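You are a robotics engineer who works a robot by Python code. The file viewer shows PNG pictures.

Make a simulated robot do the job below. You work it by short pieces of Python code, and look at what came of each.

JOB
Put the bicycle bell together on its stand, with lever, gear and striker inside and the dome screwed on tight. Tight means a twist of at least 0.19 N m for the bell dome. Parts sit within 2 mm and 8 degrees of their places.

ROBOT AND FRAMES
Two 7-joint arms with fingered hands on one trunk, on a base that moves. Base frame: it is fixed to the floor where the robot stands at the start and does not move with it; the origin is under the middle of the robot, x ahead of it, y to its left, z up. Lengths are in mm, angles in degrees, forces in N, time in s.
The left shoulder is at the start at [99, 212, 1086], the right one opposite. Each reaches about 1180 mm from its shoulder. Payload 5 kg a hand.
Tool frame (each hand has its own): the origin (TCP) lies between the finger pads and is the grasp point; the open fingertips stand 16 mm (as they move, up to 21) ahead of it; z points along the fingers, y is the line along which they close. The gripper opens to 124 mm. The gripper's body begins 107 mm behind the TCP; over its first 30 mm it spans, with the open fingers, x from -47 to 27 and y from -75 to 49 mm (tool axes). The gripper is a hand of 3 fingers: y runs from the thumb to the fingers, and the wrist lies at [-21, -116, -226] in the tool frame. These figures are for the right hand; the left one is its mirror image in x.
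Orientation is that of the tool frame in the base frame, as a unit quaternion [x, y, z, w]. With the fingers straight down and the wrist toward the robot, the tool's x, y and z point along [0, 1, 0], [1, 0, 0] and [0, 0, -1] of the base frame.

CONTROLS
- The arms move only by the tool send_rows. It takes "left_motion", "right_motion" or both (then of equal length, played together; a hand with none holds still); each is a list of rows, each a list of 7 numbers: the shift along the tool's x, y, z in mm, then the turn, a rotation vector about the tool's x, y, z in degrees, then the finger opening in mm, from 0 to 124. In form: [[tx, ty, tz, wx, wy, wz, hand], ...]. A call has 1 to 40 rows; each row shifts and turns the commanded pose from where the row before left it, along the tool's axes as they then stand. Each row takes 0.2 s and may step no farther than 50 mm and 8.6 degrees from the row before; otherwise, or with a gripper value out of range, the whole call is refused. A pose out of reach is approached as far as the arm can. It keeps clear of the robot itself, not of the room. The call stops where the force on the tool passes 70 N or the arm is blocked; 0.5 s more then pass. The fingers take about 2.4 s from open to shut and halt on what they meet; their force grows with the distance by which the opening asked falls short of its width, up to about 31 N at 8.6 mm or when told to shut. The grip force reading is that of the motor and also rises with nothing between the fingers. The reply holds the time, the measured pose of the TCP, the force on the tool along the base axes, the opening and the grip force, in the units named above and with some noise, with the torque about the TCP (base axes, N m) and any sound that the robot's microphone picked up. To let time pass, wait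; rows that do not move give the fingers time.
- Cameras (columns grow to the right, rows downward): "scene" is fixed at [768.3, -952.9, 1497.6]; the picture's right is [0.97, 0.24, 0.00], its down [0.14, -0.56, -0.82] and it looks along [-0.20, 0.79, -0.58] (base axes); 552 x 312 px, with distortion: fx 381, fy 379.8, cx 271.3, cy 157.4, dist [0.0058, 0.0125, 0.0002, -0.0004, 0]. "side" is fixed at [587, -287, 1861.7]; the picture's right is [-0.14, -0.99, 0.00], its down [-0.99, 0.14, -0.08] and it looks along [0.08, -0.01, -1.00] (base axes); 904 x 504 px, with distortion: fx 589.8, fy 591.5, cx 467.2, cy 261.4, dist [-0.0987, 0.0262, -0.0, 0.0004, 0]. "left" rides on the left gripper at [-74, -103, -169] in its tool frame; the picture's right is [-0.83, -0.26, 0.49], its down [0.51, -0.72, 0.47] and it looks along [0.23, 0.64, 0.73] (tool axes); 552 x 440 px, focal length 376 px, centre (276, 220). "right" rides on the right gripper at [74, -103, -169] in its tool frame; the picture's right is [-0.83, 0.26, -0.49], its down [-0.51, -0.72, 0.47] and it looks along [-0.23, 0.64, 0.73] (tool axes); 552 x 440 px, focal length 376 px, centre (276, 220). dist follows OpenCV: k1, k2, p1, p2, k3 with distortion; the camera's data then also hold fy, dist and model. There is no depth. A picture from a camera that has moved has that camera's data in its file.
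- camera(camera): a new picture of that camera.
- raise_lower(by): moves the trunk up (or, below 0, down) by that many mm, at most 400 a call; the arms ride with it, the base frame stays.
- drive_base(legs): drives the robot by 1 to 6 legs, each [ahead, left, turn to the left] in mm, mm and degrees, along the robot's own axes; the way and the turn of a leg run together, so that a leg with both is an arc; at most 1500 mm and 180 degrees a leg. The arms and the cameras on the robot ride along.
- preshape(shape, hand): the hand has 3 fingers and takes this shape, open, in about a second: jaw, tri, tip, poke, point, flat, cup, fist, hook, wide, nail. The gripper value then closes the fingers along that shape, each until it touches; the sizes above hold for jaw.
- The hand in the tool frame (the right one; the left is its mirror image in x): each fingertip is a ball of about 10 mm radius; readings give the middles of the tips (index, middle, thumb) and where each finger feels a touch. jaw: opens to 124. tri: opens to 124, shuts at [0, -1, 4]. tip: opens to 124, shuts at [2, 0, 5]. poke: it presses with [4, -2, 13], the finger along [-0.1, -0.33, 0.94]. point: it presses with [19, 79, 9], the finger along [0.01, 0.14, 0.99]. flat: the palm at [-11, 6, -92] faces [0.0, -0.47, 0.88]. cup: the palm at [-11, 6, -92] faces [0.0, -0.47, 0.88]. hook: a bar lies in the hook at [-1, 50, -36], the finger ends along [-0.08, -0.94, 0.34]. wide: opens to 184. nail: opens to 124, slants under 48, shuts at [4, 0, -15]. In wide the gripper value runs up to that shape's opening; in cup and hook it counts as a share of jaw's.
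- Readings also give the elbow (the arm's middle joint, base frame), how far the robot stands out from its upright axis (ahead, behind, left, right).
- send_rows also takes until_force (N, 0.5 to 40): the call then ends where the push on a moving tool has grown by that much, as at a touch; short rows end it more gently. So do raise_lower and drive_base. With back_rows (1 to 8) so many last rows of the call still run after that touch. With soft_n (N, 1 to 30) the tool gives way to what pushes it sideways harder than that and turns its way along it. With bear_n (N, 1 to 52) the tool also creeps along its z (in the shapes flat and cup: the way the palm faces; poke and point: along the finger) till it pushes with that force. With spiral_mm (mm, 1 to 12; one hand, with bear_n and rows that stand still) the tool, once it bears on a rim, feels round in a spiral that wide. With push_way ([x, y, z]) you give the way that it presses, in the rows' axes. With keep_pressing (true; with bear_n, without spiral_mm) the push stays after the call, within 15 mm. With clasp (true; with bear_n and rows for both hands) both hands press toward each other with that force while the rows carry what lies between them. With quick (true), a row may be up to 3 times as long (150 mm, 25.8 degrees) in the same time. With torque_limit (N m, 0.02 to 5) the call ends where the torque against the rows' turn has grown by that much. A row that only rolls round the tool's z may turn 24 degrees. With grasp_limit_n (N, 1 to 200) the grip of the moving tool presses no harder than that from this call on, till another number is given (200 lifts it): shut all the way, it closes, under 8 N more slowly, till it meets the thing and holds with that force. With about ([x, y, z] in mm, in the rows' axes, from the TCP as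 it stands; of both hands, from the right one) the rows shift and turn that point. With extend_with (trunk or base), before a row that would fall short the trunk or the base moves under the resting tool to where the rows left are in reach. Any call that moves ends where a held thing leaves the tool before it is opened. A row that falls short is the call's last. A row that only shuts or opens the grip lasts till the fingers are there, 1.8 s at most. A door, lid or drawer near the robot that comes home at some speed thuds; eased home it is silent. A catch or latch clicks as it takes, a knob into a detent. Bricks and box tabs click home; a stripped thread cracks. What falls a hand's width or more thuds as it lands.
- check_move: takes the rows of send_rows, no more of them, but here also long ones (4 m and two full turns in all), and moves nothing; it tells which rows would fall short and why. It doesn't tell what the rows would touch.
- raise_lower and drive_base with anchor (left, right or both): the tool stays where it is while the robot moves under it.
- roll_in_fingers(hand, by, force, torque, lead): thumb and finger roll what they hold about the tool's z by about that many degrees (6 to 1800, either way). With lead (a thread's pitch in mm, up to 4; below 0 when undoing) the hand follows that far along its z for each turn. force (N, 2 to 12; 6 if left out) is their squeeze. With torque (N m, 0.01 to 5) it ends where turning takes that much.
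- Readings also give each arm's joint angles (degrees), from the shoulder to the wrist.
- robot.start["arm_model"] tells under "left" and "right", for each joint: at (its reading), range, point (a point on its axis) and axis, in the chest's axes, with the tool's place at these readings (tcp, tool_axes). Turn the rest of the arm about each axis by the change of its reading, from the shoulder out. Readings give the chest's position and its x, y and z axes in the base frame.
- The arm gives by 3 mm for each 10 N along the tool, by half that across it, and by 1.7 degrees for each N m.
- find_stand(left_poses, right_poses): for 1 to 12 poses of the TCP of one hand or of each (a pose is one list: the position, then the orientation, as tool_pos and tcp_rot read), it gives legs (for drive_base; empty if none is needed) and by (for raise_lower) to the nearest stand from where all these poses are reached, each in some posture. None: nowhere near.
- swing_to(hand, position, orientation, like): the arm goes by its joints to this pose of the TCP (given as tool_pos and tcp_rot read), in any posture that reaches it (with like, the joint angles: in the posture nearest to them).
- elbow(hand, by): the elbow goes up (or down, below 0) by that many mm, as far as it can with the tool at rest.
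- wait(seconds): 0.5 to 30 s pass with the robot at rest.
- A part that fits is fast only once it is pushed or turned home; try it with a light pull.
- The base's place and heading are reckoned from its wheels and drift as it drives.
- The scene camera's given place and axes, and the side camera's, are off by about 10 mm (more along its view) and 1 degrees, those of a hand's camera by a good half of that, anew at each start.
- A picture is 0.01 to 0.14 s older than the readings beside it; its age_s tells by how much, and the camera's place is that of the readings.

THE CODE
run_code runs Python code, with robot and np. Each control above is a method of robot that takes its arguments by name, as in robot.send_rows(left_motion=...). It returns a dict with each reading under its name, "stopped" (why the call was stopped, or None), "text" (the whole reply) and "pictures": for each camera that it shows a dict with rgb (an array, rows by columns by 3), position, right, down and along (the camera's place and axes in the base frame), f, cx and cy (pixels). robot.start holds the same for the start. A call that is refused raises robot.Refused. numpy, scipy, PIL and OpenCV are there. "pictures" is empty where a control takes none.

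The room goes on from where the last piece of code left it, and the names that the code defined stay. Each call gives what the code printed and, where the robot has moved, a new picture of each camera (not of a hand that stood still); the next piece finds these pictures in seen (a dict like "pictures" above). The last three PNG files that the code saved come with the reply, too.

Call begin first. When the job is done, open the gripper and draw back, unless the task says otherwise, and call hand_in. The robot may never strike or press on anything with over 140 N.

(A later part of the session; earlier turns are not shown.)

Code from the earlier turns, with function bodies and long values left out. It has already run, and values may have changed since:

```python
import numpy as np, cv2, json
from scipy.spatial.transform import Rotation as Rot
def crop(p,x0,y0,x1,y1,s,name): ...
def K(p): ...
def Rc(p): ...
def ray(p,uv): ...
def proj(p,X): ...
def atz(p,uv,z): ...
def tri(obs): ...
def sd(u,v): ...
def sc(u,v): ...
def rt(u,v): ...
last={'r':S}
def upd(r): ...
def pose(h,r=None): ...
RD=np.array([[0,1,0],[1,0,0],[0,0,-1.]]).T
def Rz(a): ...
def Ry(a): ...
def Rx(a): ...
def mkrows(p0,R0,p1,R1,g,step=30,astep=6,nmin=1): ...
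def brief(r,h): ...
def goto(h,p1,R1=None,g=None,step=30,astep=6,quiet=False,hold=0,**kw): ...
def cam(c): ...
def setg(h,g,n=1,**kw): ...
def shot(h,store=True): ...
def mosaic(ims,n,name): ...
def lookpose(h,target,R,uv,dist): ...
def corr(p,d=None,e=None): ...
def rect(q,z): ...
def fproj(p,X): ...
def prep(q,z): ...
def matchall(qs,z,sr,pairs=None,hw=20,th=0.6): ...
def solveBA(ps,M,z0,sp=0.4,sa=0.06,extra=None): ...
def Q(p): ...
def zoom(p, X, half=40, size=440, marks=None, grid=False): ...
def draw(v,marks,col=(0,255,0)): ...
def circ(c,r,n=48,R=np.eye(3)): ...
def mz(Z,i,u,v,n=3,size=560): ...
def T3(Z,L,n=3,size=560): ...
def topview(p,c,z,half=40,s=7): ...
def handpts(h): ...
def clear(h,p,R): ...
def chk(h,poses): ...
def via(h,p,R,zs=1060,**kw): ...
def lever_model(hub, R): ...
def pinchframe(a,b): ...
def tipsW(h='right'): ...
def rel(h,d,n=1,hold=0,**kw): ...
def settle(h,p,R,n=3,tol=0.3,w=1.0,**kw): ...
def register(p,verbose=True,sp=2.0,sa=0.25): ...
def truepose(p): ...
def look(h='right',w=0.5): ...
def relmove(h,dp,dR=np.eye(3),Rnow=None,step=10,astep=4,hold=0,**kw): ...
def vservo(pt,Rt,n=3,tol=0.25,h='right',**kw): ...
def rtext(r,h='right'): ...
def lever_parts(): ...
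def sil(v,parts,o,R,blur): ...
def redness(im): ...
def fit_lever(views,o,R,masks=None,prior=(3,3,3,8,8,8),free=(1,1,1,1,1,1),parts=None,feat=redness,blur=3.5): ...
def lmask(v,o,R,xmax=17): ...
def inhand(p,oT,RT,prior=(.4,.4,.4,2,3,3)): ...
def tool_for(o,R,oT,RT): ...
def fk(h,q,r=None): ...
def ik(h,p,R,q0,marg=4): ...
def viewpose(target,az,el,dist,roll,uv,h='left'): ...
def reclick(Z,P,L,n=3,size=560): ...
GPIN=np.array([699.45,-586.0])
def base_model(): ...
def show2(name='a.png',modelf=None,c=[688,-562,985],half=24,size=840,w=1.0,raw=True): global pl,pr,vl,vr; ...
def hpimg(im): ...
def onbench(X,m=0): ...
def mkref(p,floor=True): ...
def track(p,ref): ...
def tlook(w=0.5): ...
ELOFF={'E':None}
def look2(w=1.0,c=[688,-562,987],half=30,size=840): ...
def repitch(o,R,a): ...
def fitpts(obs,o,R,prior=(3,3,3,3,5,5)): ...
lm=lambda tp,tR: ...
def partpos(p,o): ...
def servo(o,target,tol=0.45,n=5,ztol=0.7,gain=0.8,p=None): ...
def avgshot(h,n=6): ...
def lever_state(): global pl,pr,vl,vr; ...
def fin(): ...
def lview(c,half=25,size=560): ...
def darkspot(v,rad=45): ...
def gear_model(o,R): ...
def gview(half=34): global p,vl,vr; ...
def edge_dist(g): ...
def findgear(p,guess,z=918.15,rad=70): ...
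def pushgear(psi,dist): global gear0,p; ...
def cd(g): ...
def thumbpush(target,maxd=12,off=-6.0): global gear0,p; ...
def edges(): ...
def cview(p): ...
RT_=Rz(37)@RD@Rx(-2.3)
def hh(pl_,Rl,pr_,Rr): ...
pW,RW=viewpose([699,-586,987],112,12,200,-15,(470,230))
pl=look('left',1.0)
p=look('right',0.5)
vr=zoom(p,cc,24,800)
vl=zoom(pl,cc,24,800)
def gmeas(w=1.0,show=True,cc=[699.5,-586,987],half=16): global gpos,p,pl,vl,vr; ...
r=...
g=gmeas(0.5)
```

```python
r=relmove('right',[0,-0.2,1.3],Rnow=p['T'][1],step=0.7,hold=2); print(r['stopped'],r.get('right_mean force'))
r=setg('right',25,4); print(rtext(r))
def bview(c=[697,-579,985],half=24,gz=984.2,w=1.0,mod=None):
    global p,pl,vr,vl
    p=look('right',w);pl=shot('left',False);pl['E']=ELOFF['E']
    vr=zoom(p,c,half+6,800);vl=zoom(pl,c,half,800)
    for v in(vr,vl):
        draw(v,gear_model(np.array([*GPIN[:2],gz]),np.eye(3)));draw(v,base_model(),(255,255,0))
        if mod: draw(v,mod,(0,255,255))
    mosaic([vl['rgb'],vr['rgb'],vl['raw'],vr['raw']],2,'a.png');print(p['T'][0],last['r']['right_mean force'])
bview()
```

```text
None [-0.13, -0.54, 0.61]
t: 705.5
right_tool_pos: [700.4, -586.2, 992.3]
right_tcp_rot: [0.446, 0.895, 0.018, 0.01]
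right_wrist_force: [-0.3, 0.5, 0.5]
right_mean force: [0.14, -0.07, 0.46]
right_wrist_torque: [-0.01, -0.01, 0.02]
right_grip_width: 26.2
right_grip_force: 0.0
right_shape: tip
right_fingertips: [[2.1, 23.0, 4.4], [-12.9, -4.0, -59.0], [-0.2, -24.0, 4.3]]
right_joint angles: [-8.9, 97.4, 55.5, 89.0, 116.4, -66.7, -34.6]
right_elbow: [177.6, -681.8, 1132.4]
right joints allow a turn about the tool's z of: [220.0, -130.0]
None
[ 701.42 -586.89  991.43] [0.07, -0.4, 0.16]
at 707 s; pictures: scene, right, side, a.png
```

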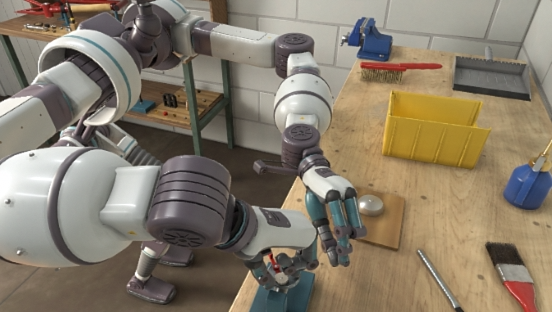

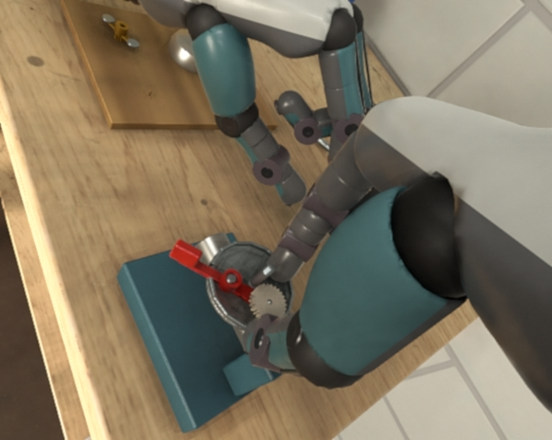

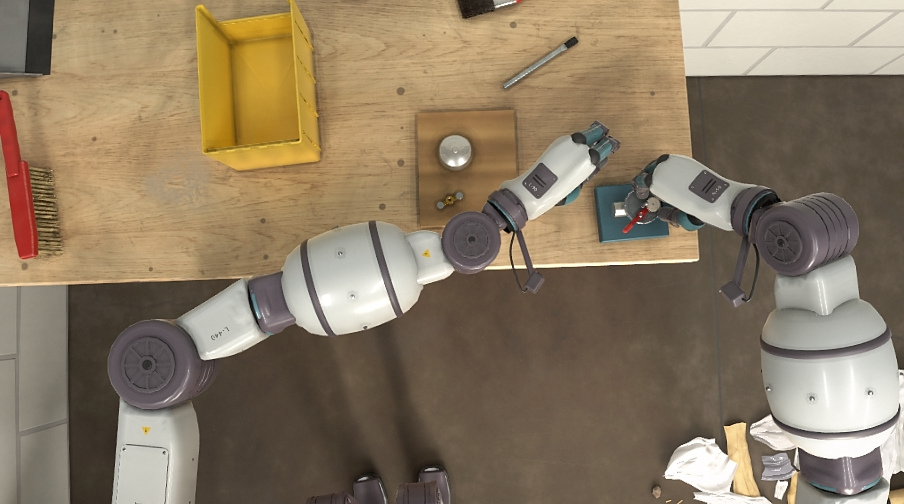

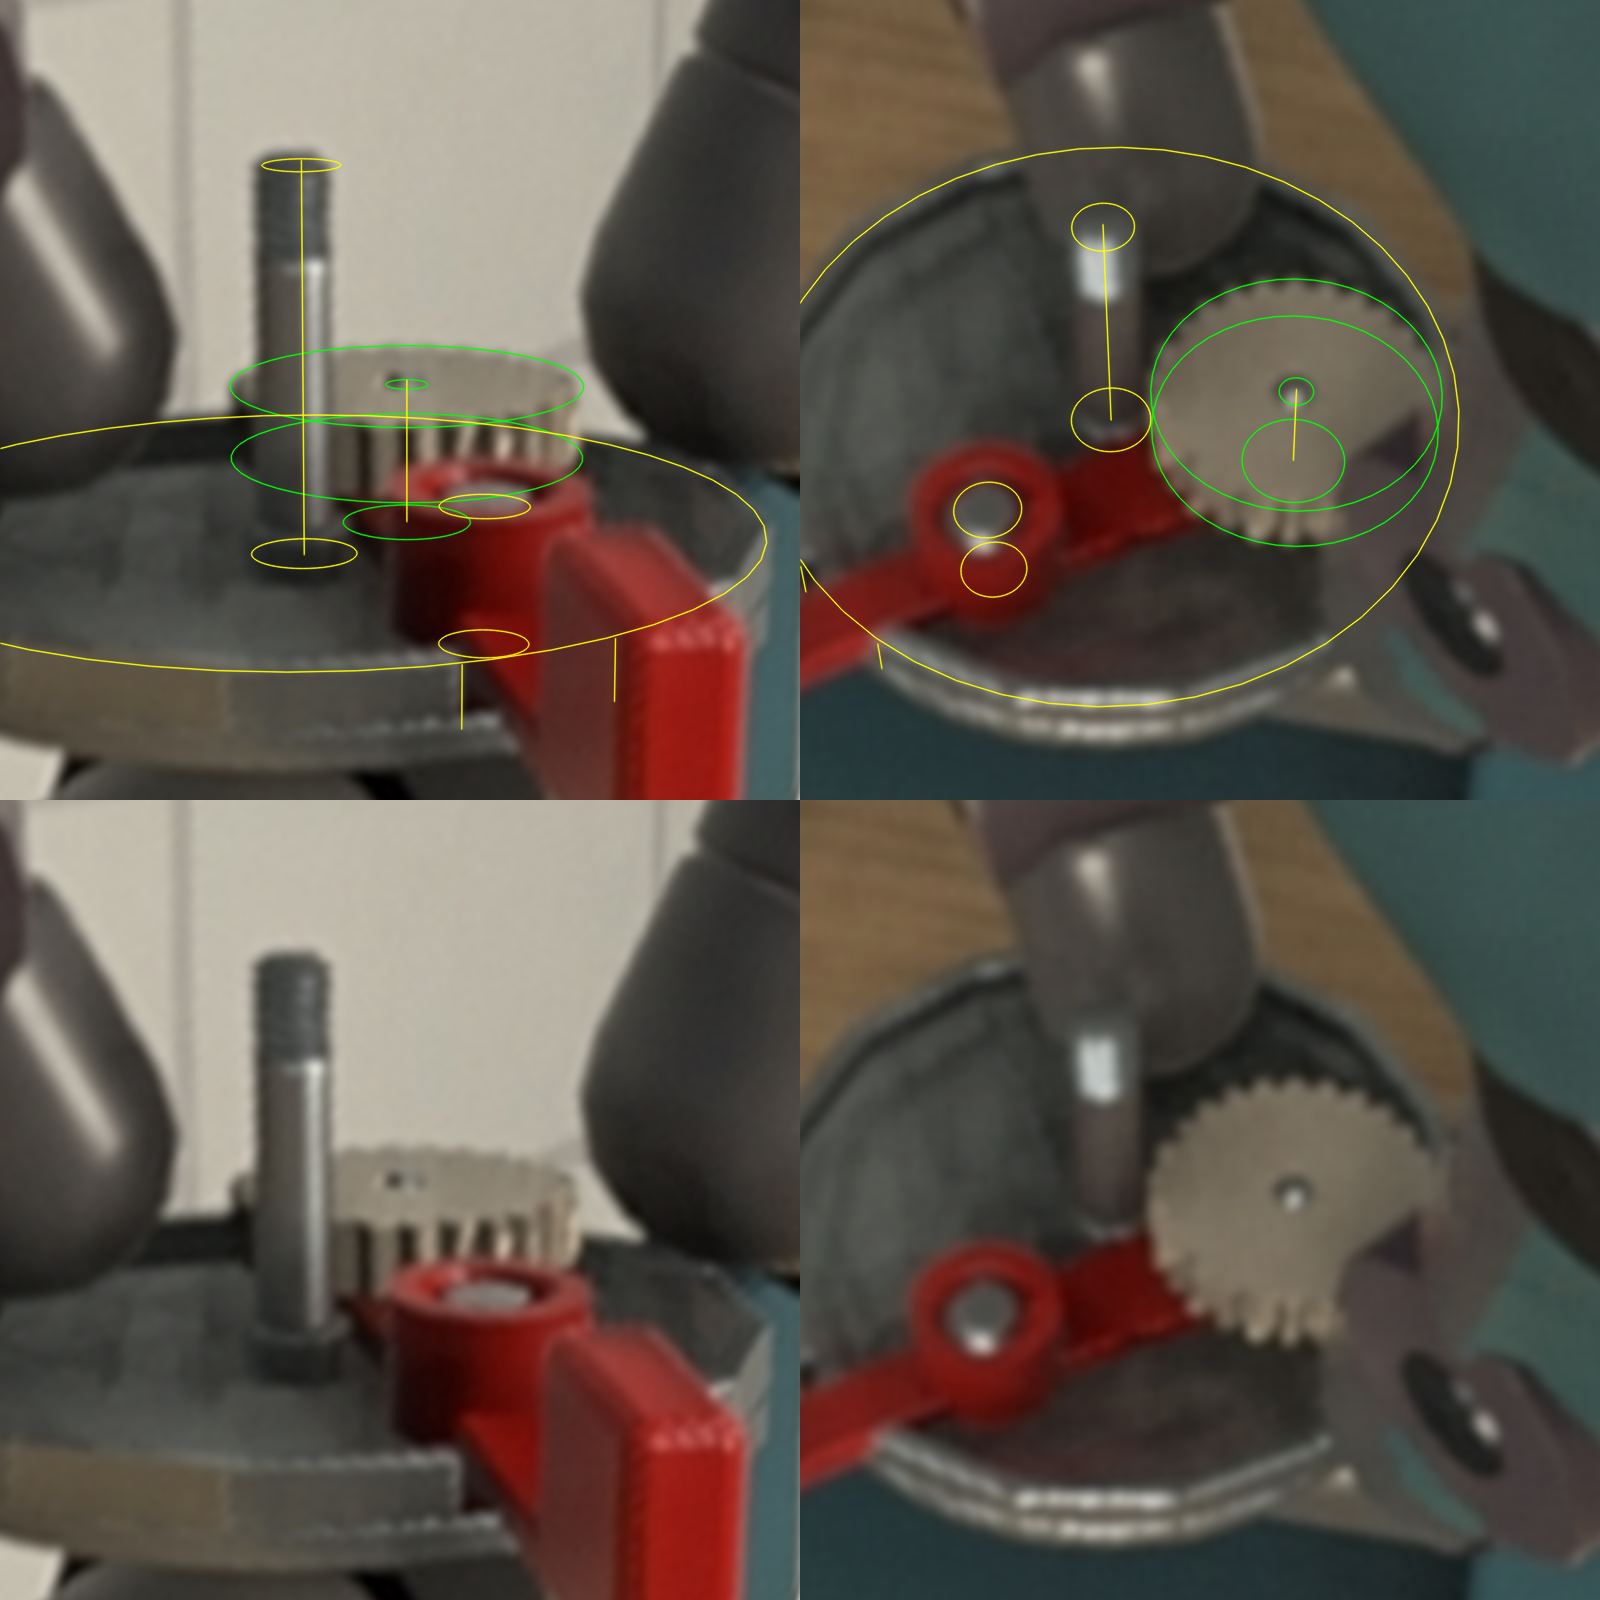

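```python
r=relmove('right',[0,-0.5,8],Rnow=p['T'][1],step=2); print(r['stopped'],r['right_wrist_force'])
r=relmove('right',[0,-3,42],step=8); print(r['stopped'])
bview(half=34)
PL_gear=pl;PR_gear=p
```

```text
None [0.6, 0.1, 0.0]
None
[ 701.54 -591.61 1040.56] [0.13, -0.32, 0.13]
at 711 s; pictures: scene, right, side, a.png
```

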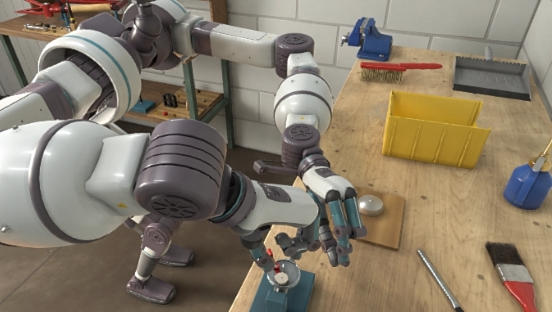

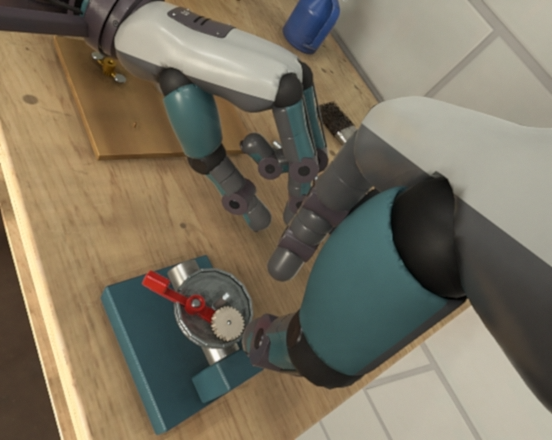

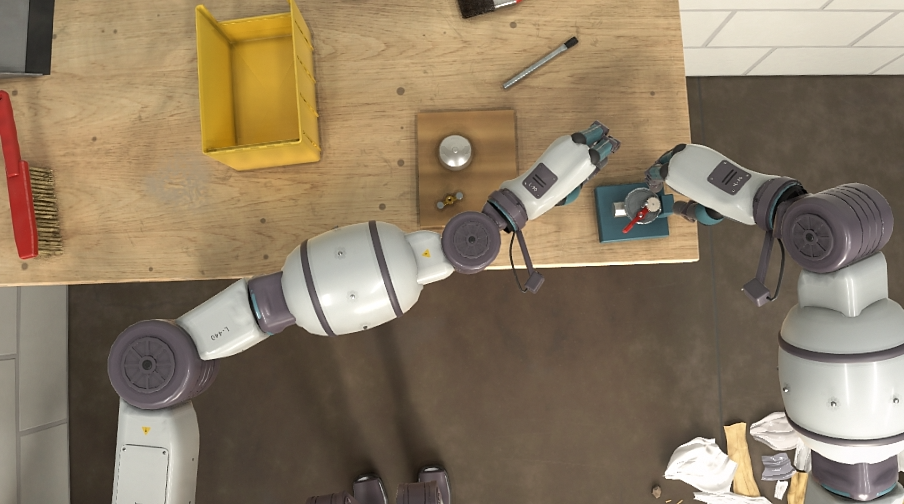

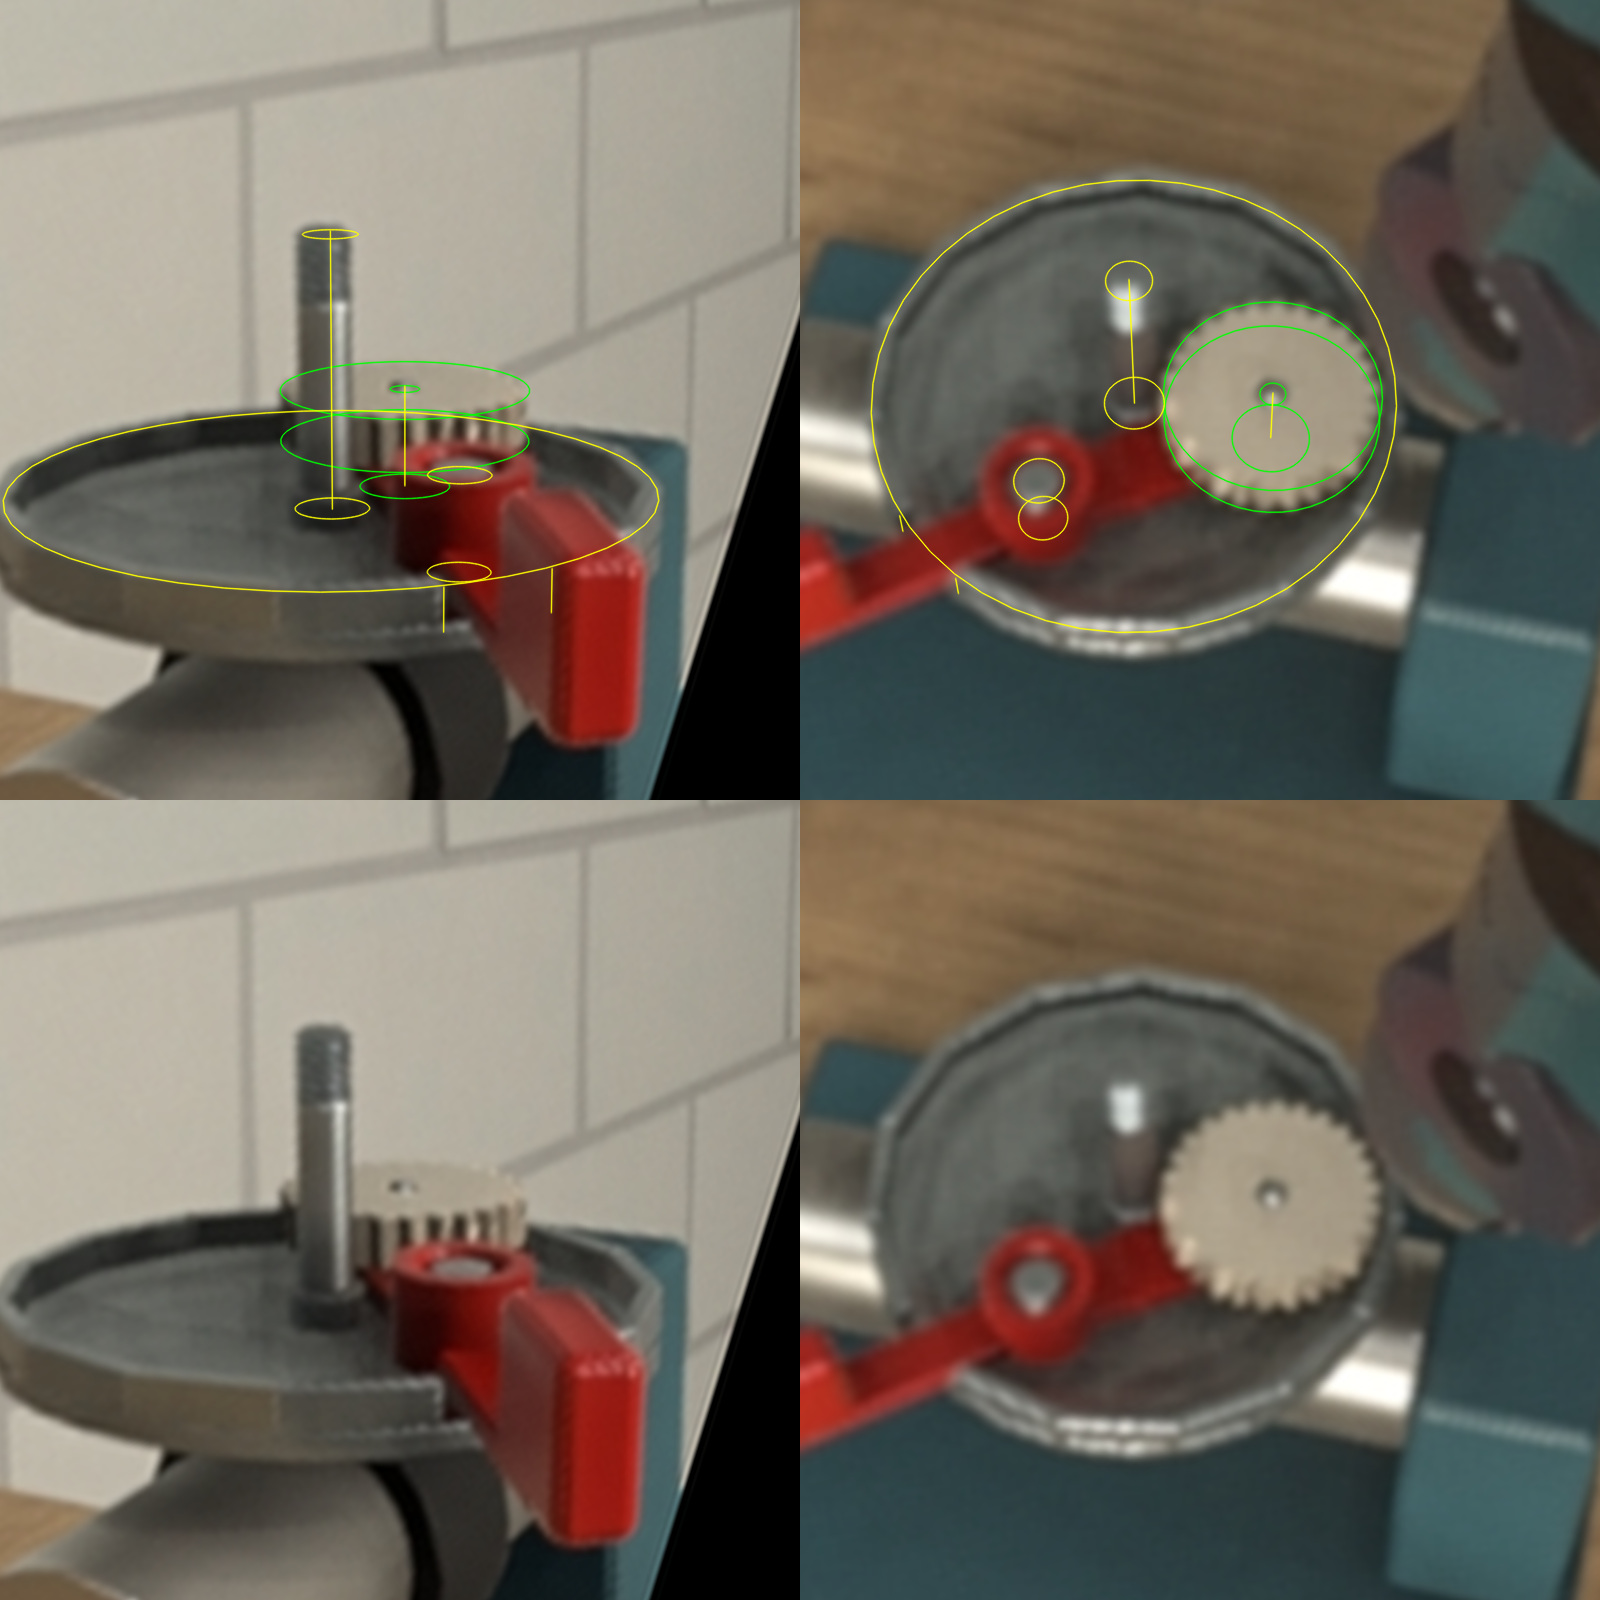

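```python
S0=np.array([760.9,-281.5,925.2]);RS=Rz(19)@RD@Rx(-2.3)
res=[]
for az in (109,120,130,140):
  for el in (12,18):
   for dist in (180,200,220,240,260):
    for roll in range(-30,61,15):
      for uv in [(470,230),(500,330),(450,100)]:
        pq,Rq=viewpose(S0+[0,0,-4],az,el,dist,roll,uv)
        c=clear('left',pq,Rq)[0];d=min(hh(pq,Rq,np.array([761,-282,z]),RS) for z in(926,960,1000))
        if c>25 and d>38: res.append((dist,az,el,roll,uv,c,round(d),pq.round(),Rq[:,2].round(2)))
res.sort(key=lambda t:t[0])
for t in res[:30]:print(t)
```

```text
(220, 120, 18, 0, (470, 230), 28.0, 45, array([ 831., -200.,  957.]), array([ 0.48, -0.54, -0.69]))
(220, 130, 12, 30, (450, 100), 29.8, 46, array([ 820., -164.,  965.]), array([ 0.77, -0.12, -0.62]))
(220, 130, 18, 0, (470, 230), 30.2, 49, array([ 816., -189.,  957.]), array([ 0.56, -0.45, -0.69]))
(220, 140, 12, 30, (450, 100), 39.2, 47, array([ 799., -156.,  965.]), array([ 0.78,  0.01, -0.62]))
(220, 140, 18, -15, (500, 330), 32.9, 59, array([ 800., -182.,  973.]), array([ 0.66, -0.53, -0.53]))
(220, 140, 18, 0, (470, 230), 30.2, 54, array([ 799., -181.,  957.]), array([ 0.63, -0.35, -0.69]))
(220, 140, 18, 30, (450, 100), 39.0, 39, array([ 803., -159.,  970.]), array([ 0.73,  0.06, -0.68]))
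(240, 120, 12, 0, (500, 330), 26.2, 44, array([ 811., -191.,  998.]), array([ 0.52, -0.74, -0.42]))
(240, 120, 12, 15, (470, 230), 36.5, 43, array([ 814., -189.,  982.]), array([ 0.61, -0.56, -0.56]))
(240, 120, 18, 0, (470, 230), 27.5, 55, array([ 821., -183.,  963.]), array([ 0.48, -0.54, -0.69]))
(240, 120, 18, 0, (500, 330), 39.1, 38, array([ 815., -198., 1003.]), array([ 0.5 , -0.7 , -0.52]))
(240, 130, 12, 0, (500, 330), 26.2, 48, array([ 794., -184.,  998.]), array([ 0.64, -0.64, -0.42]))
(240, 130, 12, 15, (470, 230), 47.5, 48, array([ 797., -181.,  982.]), array([ 0.7 , -0.44, -0.56]))
(240, 130, 12, 30, (450, 100), 26.7, 61, array([ 808., -149.,  969.]), array([ 0.77, -0.12, -0.62]))
(240, 130, 12, 45, (450, 100), 37.0, 40, array([ 802., -162.,  999.]), array([ 0.87, -0.08, -0.48]))
(240, 130, 18, 0, (470, 230), 33.3, 59, array([ 803., -174.,  963.]), array([ 0.56, -0.45, -0.69]))
(240, 130, 18, 0, (500, 330), 47.0, 42, array([ 800., -190., 1003.]), array([ 0.61, -0.6 , -0.52]))
(240, 130, 18, 15, (470, 230), 55.3, 40, array([ 801., -186.,  987.]), array([ 0.66, -0.4 , -0.64]))
(240, 130, 18, 30, (450, 100), 27.5, 52, array([ 811., -153.,  977.]), array([ 0.73, -0.07, -0.68]))
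(240, 140, 12, 0, (500, 330), 33.6, 54, array([ 777., -179.,  998.]), array([ 0.75, -0.51, -0.42]))
(240, 140, 12, 15, (470, 230), 47.5, 50, array([ 779., -176.,  982.]), array([ 0.76, -0.32, -0.56]))
(240, 140, 12, 30, (450, 100), 44.8, 62, array([ 784., -143.,  969.]), array([ 0.78,  0.01, -0.62]))
(240, 140, 12, 45, (450, 100), 50.9, 40, array([ 781., -157.,  999.]), array([ 0.87,  0.08, -0.48]))
(240, 140, 18, -15, (500, 330), 41.0, 67, array([ 786., -169.,  979.]), array([ 0.66, -0.53, -0.53]))
(240, 140, 18, 0, (470, 230), 36.4, 64, array([ 784., -168.,  963.]), array([ 0.63, -0.35, -0.69]))
(240, 140, 18, 0, (500, 330), 61.7, 47, array([ 783., -185., 1003.]), array([ 0.71, -0.48, -0.52]))
(240, 140, 18, 15, (470, 230), 59.7, 42, array([ 784., -181.,  987.]), array([ 0.72, -0.28, -0.64]))
(240, 140, 18, 30, (450, 100), 43.0, 53, array([ 788., -147.,  977.]), array([ 0.73,  0.06, -0.68]))
(260, 120, 12, 0, (500, 330), 28.6, 58, array([ 801., -174., 1002.]), array([ 0.52, -0.74, -0.42]))
(260, 120, 12, 15, (470, 230), 37.1, 58, array([ 804., -172.,  986.]), array([ 0.61, -0.56, -0.56]))
at 711 s; pictures: none, as the robot has not moved
```

```python
pS,RSl=viewpose(S0+[0,0,-4],130,12,240,15,(470,230))
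path=[(pW+[10,50,30],RW),(np.array([770,-250,1030.]),RSl),(pS,RSl)]
print(chk('left',path))
def pathclear(h,path,n=8):
    p0,R0=pose(h);out=[]
    for p1,R1 in path:
        rv=Rot.from_matrix(R0.T@R1).as_rotvec()
        out.append(min(clear(h,p0+(p1-p0)*t,R0@Rot.from_rotvec(rv*t).as_matrix()) for t in np.linspace(0,1,n)));p0,R0=np.array(p1,float),R1
    return out
pc=pathclear('left',path);print(pc)
if min(pc)[0]>25:
    for pp,RR in path:
        r=goto('left',pp,RR,step=25)
        if r['stopped']:break
    print(chk('right',[(np.array([720,-480,1050.]),RS),(np.array([761,-283,1040.]),RS),(np.array([761,-283,926.]),RS)]))
```

```text
every row is in reach
left fingertips at the last pose, as now bent (base frame): [[805.0, -193.0, 989.0], [767.0, -144.0, 1013.0], [799.0, -173.0, 966.0]]
[(39.8, 6, 3), (67.7, 4, 5), (47.5, 0, 5)]
left t 712.6 pos [ 797.2 -473.3 1018.3] z [ 0.31 -0.71 -0.63] yaw -41.4 F [0.4, -0.3, 0.3] T [-0.01, 0.01, -0.02] w 8.7 gf 0.1 stop None
left t 715.0 pos [ 770.8 -248.8 1029.7] z [ 0.7  -0.45 -0.56] yaw -65.2 F [0.7, 0.0, 0.5] T [0.0, 0.0, 0.0] w 8.7 gf 0.1 stop None
left t 716.3 pos [ 796.4 -180.9  981.7] z [ 0.69 -0.45 -0.56] yaw -65.1 F [-0.5, 0.0, -0.4] T [0.02, -0.03, -0.02] w 8.7 gf 0.0 stop None
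every row is in reach
right fingertips at the last pose, as now bent (base frame): [[781.0, -273.0, 923.0], [758.0, -298.0, 984.0], [737.0, -291.0, 923.0]]
at 716 s; pictures: scene, left, side
```

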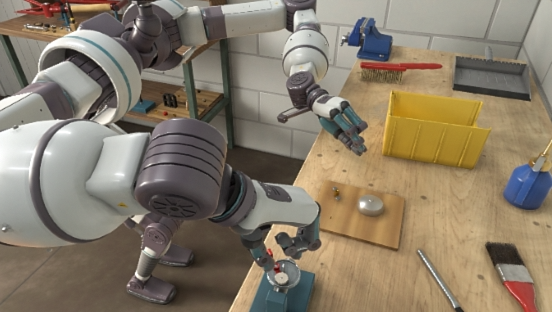

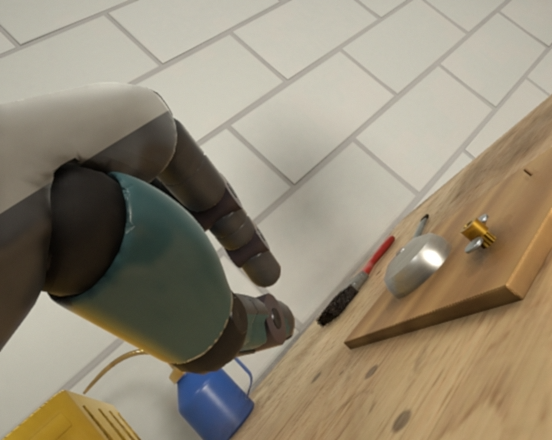

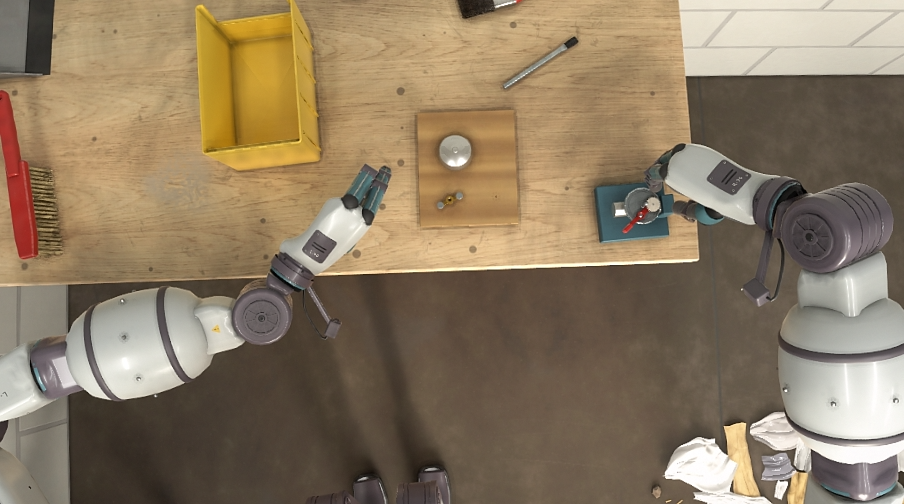

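```python
r=goto('right',[705,-585,1055],RT_)
r=goto('right',[761,-290,1030],RS,step=30)
r=goto('right',[761,-283,965],RS,step=15)
pl=look('left',1.0);print(pl['E']);ELOFF['E']=pl['E']
p=look('right',0.5);print(p['T'][0])
vr=zoom(p,S0+[0,0,-5],26,800);vl=zoom(pl,S0+[0,0,-5],26,800)
def striker_model(o,R,yaw=109):
    d=np.array([np.cos(np.radians(yaw)),np.sin(np.radians(yaw)),0])
    return [circ(o,6,R=R),circ(o,2.6,R=R),circ(o+R@[0,0,-8],6,R=R),circ(o+R@[0,0,-16.3],4,R=R),circ(o+R@(17*d+[0,0,-6]),5,R=R),circ(o+R@(-17*d+[0,0,-6]),5,R=R)]
for v in(vr,vl):draw(v,striker_model(S0,np.eye(3)))
mosaic([vl['rgb'],vr['rgb'],vl['raw'],vr['raw']],2,'a.png')
```

```text
right t 717.0 pos [ 705.8 -587.1 1056.2] z [ 0.03  0.03 -1.  ] yaw 37.1 F [-0.1, -0.2, -0.2] T [-0.02, 0.01, 0.01] w 26.3 gf 0.1 stop None
right t 719.8 pos [ 757.5 -285.9 1028. ] z [ 0.04  0.01 -1.  ] yaw 18.8 F [0.4, 0.1, -0.2] T [0.02, 0.05, 0.01] w 26.3 gf 0.1 stop None
right t 721.4 pos [ 763.2 -284.   964.7] z [ 0.04  0.02 -1.  ] yaw 19.0 F [-0.2, 0.5, 0.2] T [-0.02, 0.05, -0.01] w 26.3 gf 0.1 stop None
[-0.06 -0.79  0.76 -0.09  0.06 -0.04]
[ 763.11 -284.56  963.13]
at 723 s; pictures: scene, right, side, a.png
```

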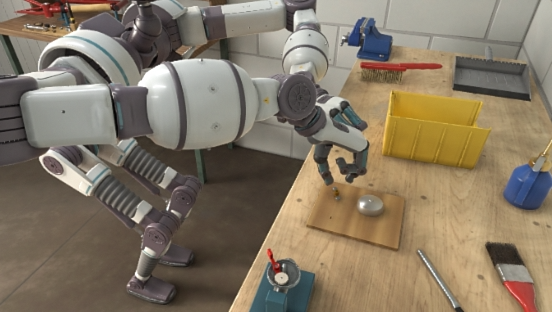

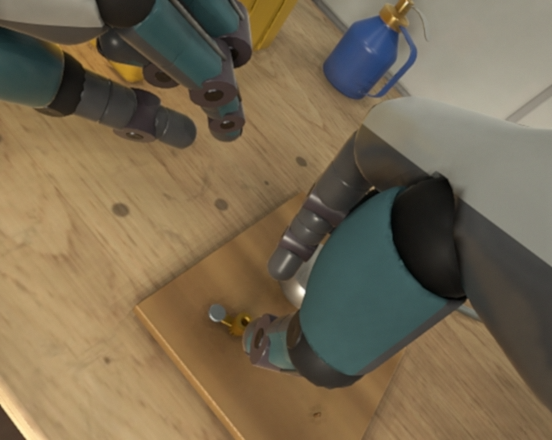

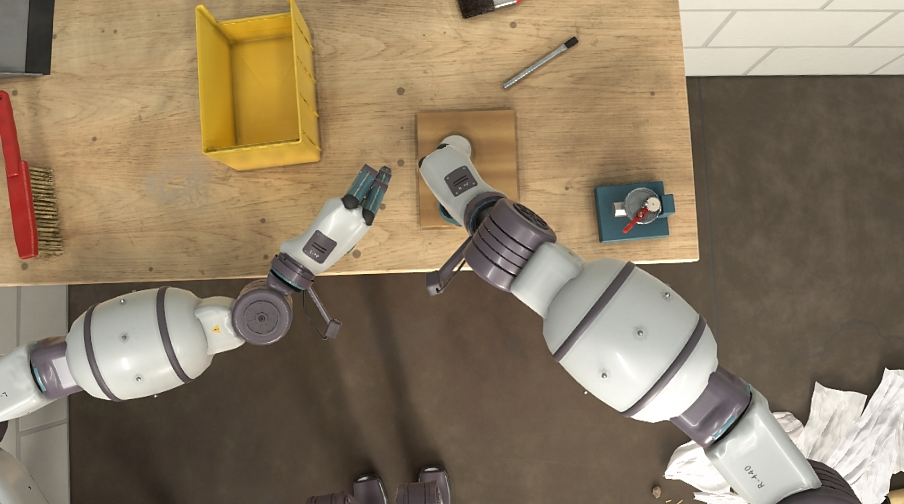

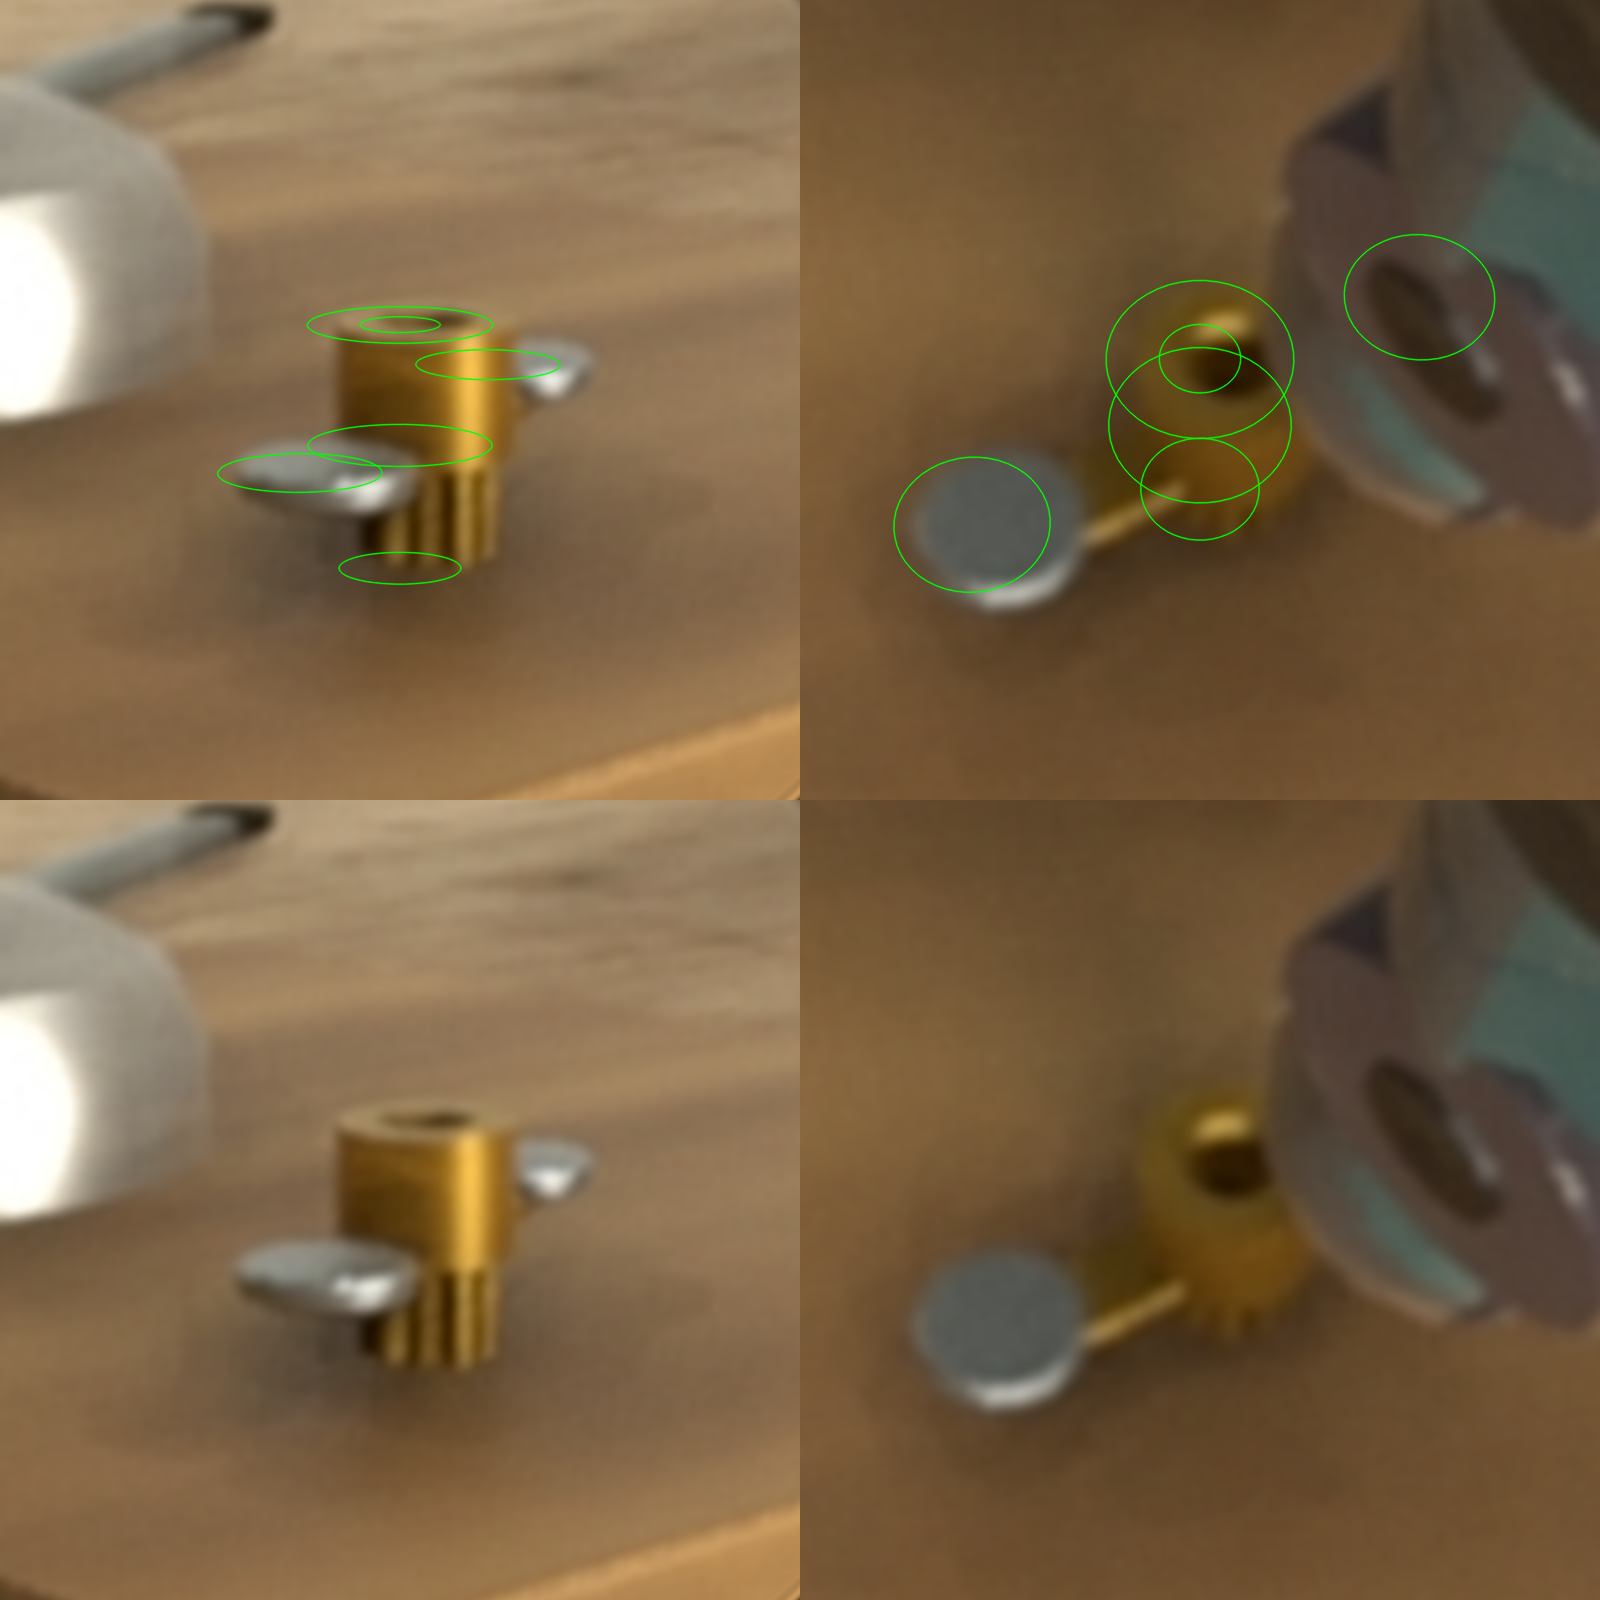

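```python
def tri2(obs):
    A=np.zeros((3,3));b=np.zeros(3);L=[]
    for v,uv in obs:
        d=v['along']+(uv[0]-v['cx'])/v['f']*v['right']+(uv[1]-v['cy'])/v['f']*v['down'];d/=np.linalg.norm(d)
        M=np.eye(3)-np.outer(d,d);A+=M;b+=M@v['position'];L.append((M,v['position']))
    X=np.linalg.solve(A,b);return X,[round(float(np.linalg.norm(M@(X-o))),2) for M,o in L]
Sh,e=tri2([(vl,(428,319)),(vr,(431,355))]);print(Sh,e)
Sw,e=tri2([(vl,(325,460)),(vr,(201,521))]);print(Sw,e,np.degrees(np.arctan2(*(Sw-Sh)[[1,0]])),np.linalg.norm((Sw-Sh)[:2]))
print(atz(vr,(431,355),925.2))
```

```text
[ 760.43 -283.58  925.35] [0.18, 0.18]
[ 754.89 -267.27  919.69] [0.01, 0.01] 108.78645655828304 17.229883069145995
[ 760.71 -283.52  925.2 ]
at 723 s; pictures: none, as the robot has not moved
```

```python
S0=np.array([760.65,-283.5,925.2]);mS=np.array([2.0,-0.6,4.8])
tgt=np.array([S0[0],S0[1],922.6])-RS@mS;print(tgt)
r=relmove('right',tgt+[0,0,14]-p['T'][0],RS@p['T'][1].T,p['T'][1],step=5)
p=vservo(tgt+[0,0,5],RS,1,0.6,step=2)
p=vservo(tgt,RS,3,0.6,step=1.5)
def sview(o=None,half=24,w=0.5,yaw=109):
    global p,pl,vr,vl
    p=look('right',w);pl=shot('left',False);pl['E']=ELOFF['E'];tp,tR=p['T']
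    o=S0 if o is None else o
    vr=zoom(p,o+[0,0,-5],half,800);vl=zoom(pl,o+[0,0,-5],half,800)
    for v in(vr,vl):draw(v,striker_model(o,np.eye(3),yaw))
    print(tp,'in tool',tR.T@(o-tp),p['tips'],last['r'].get('right_touch'),last['r']['right_mean force'],last['r']['right_grip_force'],p['w'])
    mosaic([vl['rgb'],vr['rgb'],vl['raw'],vr['raw']],2,'a.png')
sview()
```

```text
[ 761.69 -285.26  927.42]
  true [ 762.15 -286.09  942.83] err [ -0.46   0.84 -10.41] ang 0.55
  true [ 762.46 -285.66  933.61] err [-0.77  0.4  -1.19] ang 0.34
  true [ 762.49 -285.63  933.62] err [-0.81  0.37 -6.19] ang 0.34
  true [ 762.12 -285.07  927.66] err [-0.43 -0.18 -0.24] ang 0.32
[ 762.11 -285.04  927.62] in tool [ 1.92 -0.97  2.4 ] [[2.1, 23.0, 4.4], [-13.2, -4.5, -57.2], [-0.2, -24.0, 4.3]] None [-0.07, -0.01, -0.03] 0.1 26.3
at 733 s; pictures: scene, right, side, a.png
```

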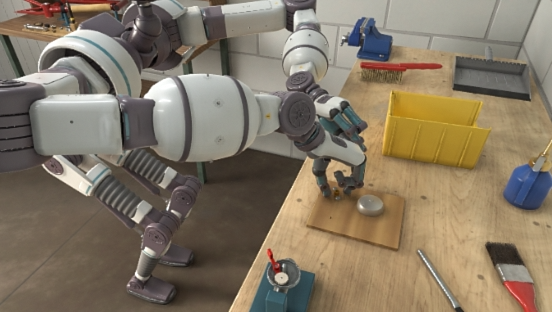

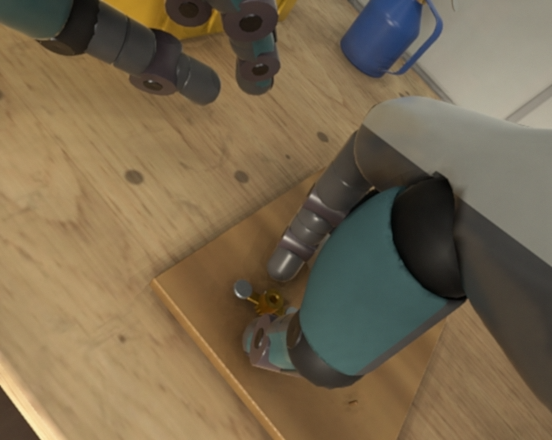

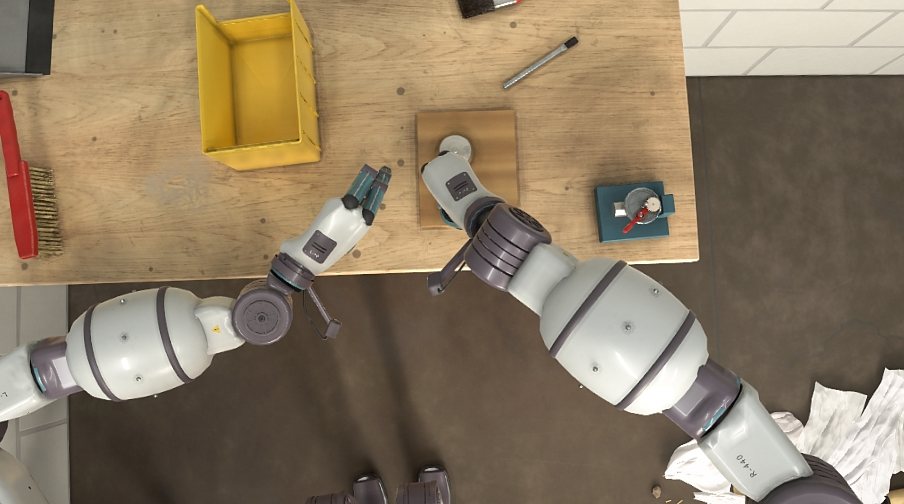

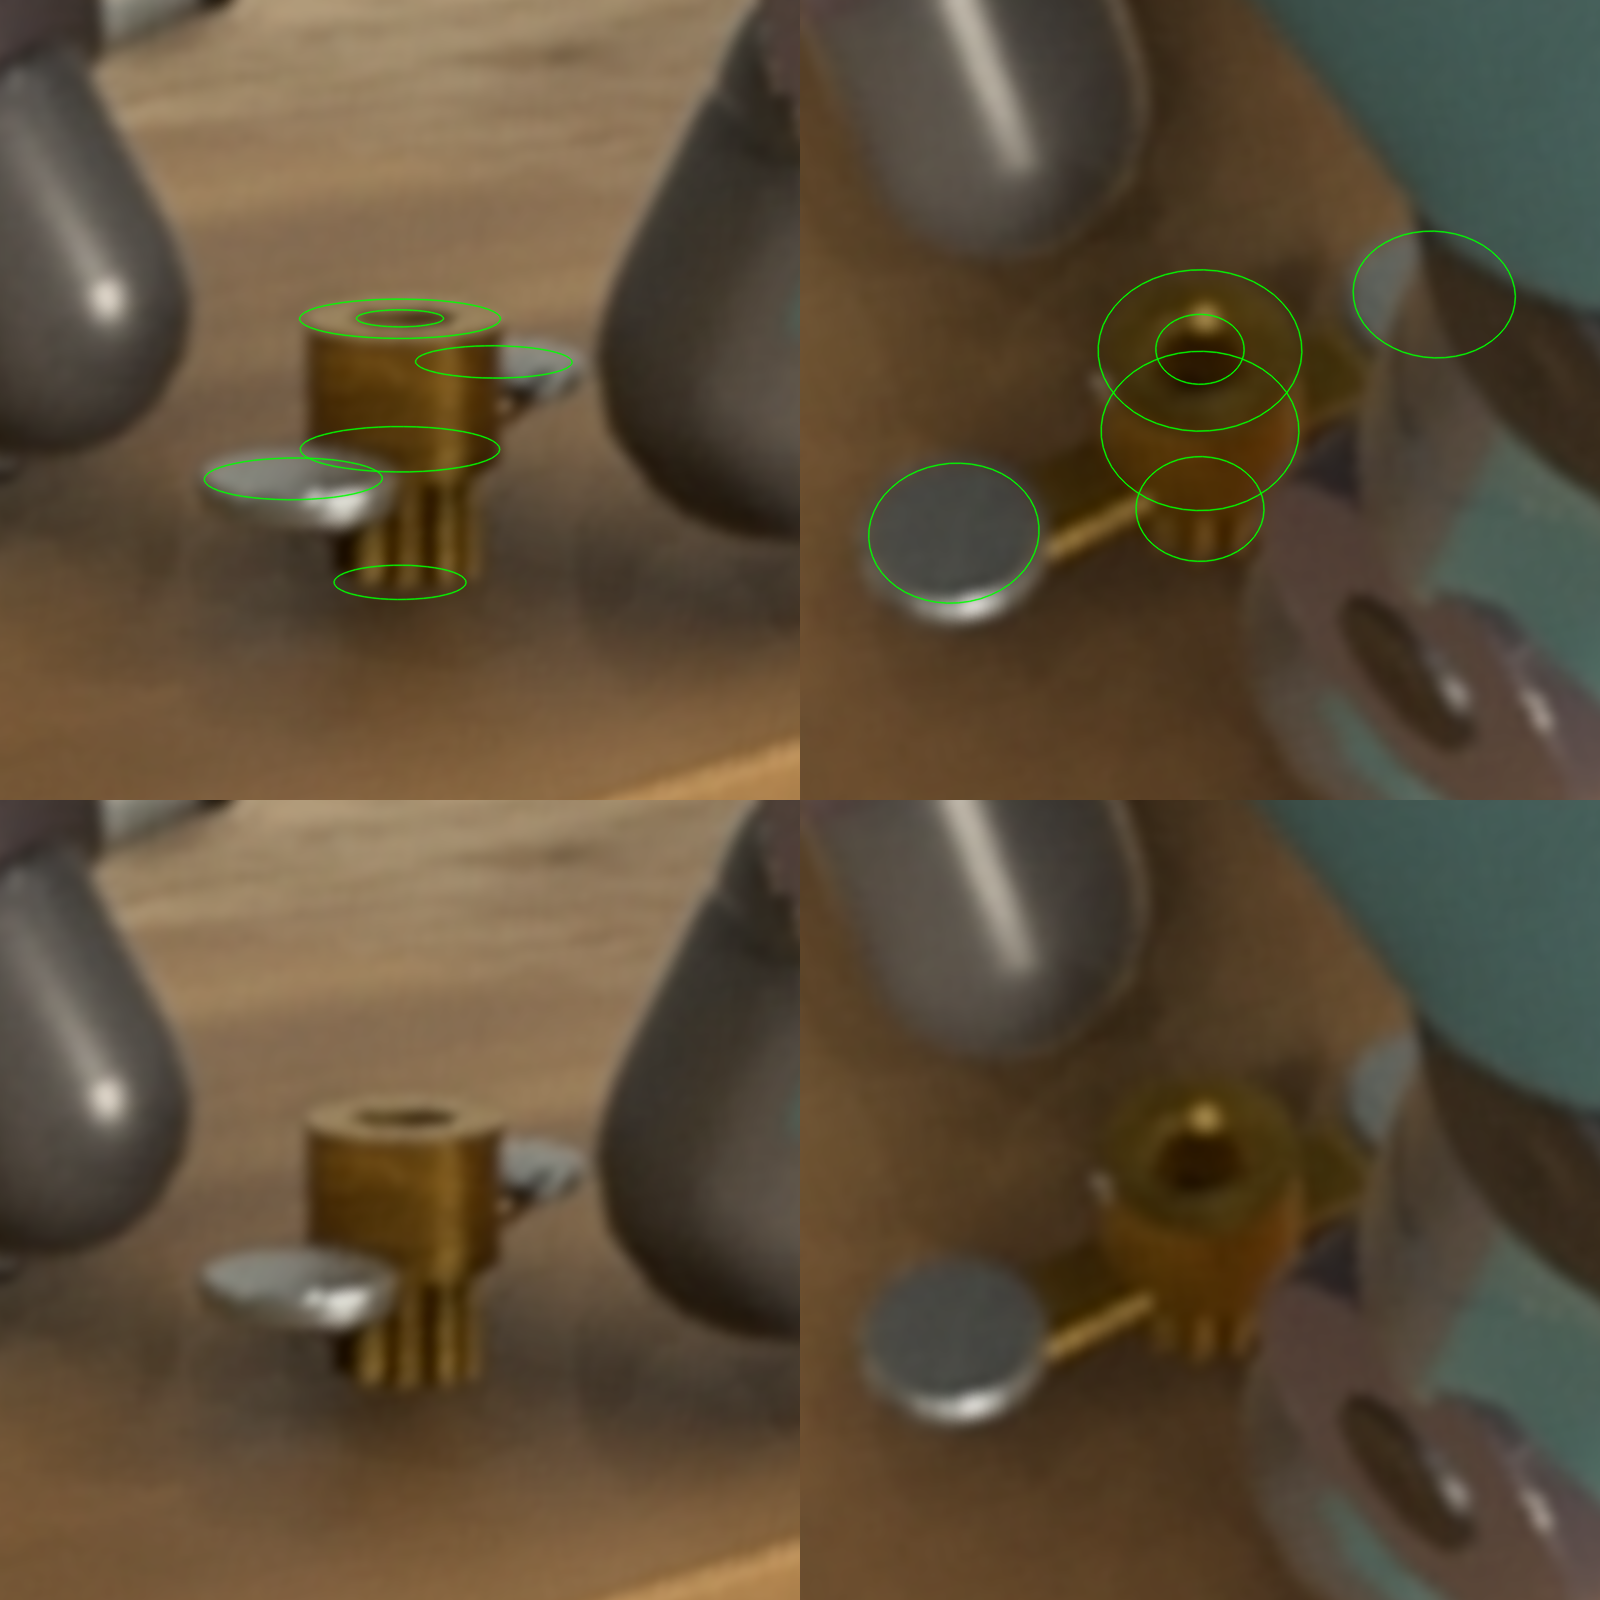

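```python
tgt=S0-RS@[2.0,-0.5,1.6]
p=vservo(tgt,RS,3,0.55,step=1)
r=setg('right',18,4)
sview()
```

```text
true [ 762.09 -285.08  927.66] err [-0.37 -0.17 -0.84] ang 0.33
  true [ 761.4  -285.41  926.57] err [0.31 0.16 0.25] ang 0.44
  true [ 761.1  -285.29  926.59] err [0.61 0.05 0.23] ang 0.51
  true [ 762.05 -285.04  926.6 ] err [-0.33 -0.21  0.22] ang 0.32
[ 762.06 -285.02  926.58] in tool [ 1.89 -0.89  1.35] [[2.0, 18.9, 4.8], [-13.2, -4.5, -57.2], [-0.3, -20.3, 3.1]] None [-0.14, -0.1, 0.08] 0.0 19.5
at 740 s; pictures: scene, right, side, a.png
```

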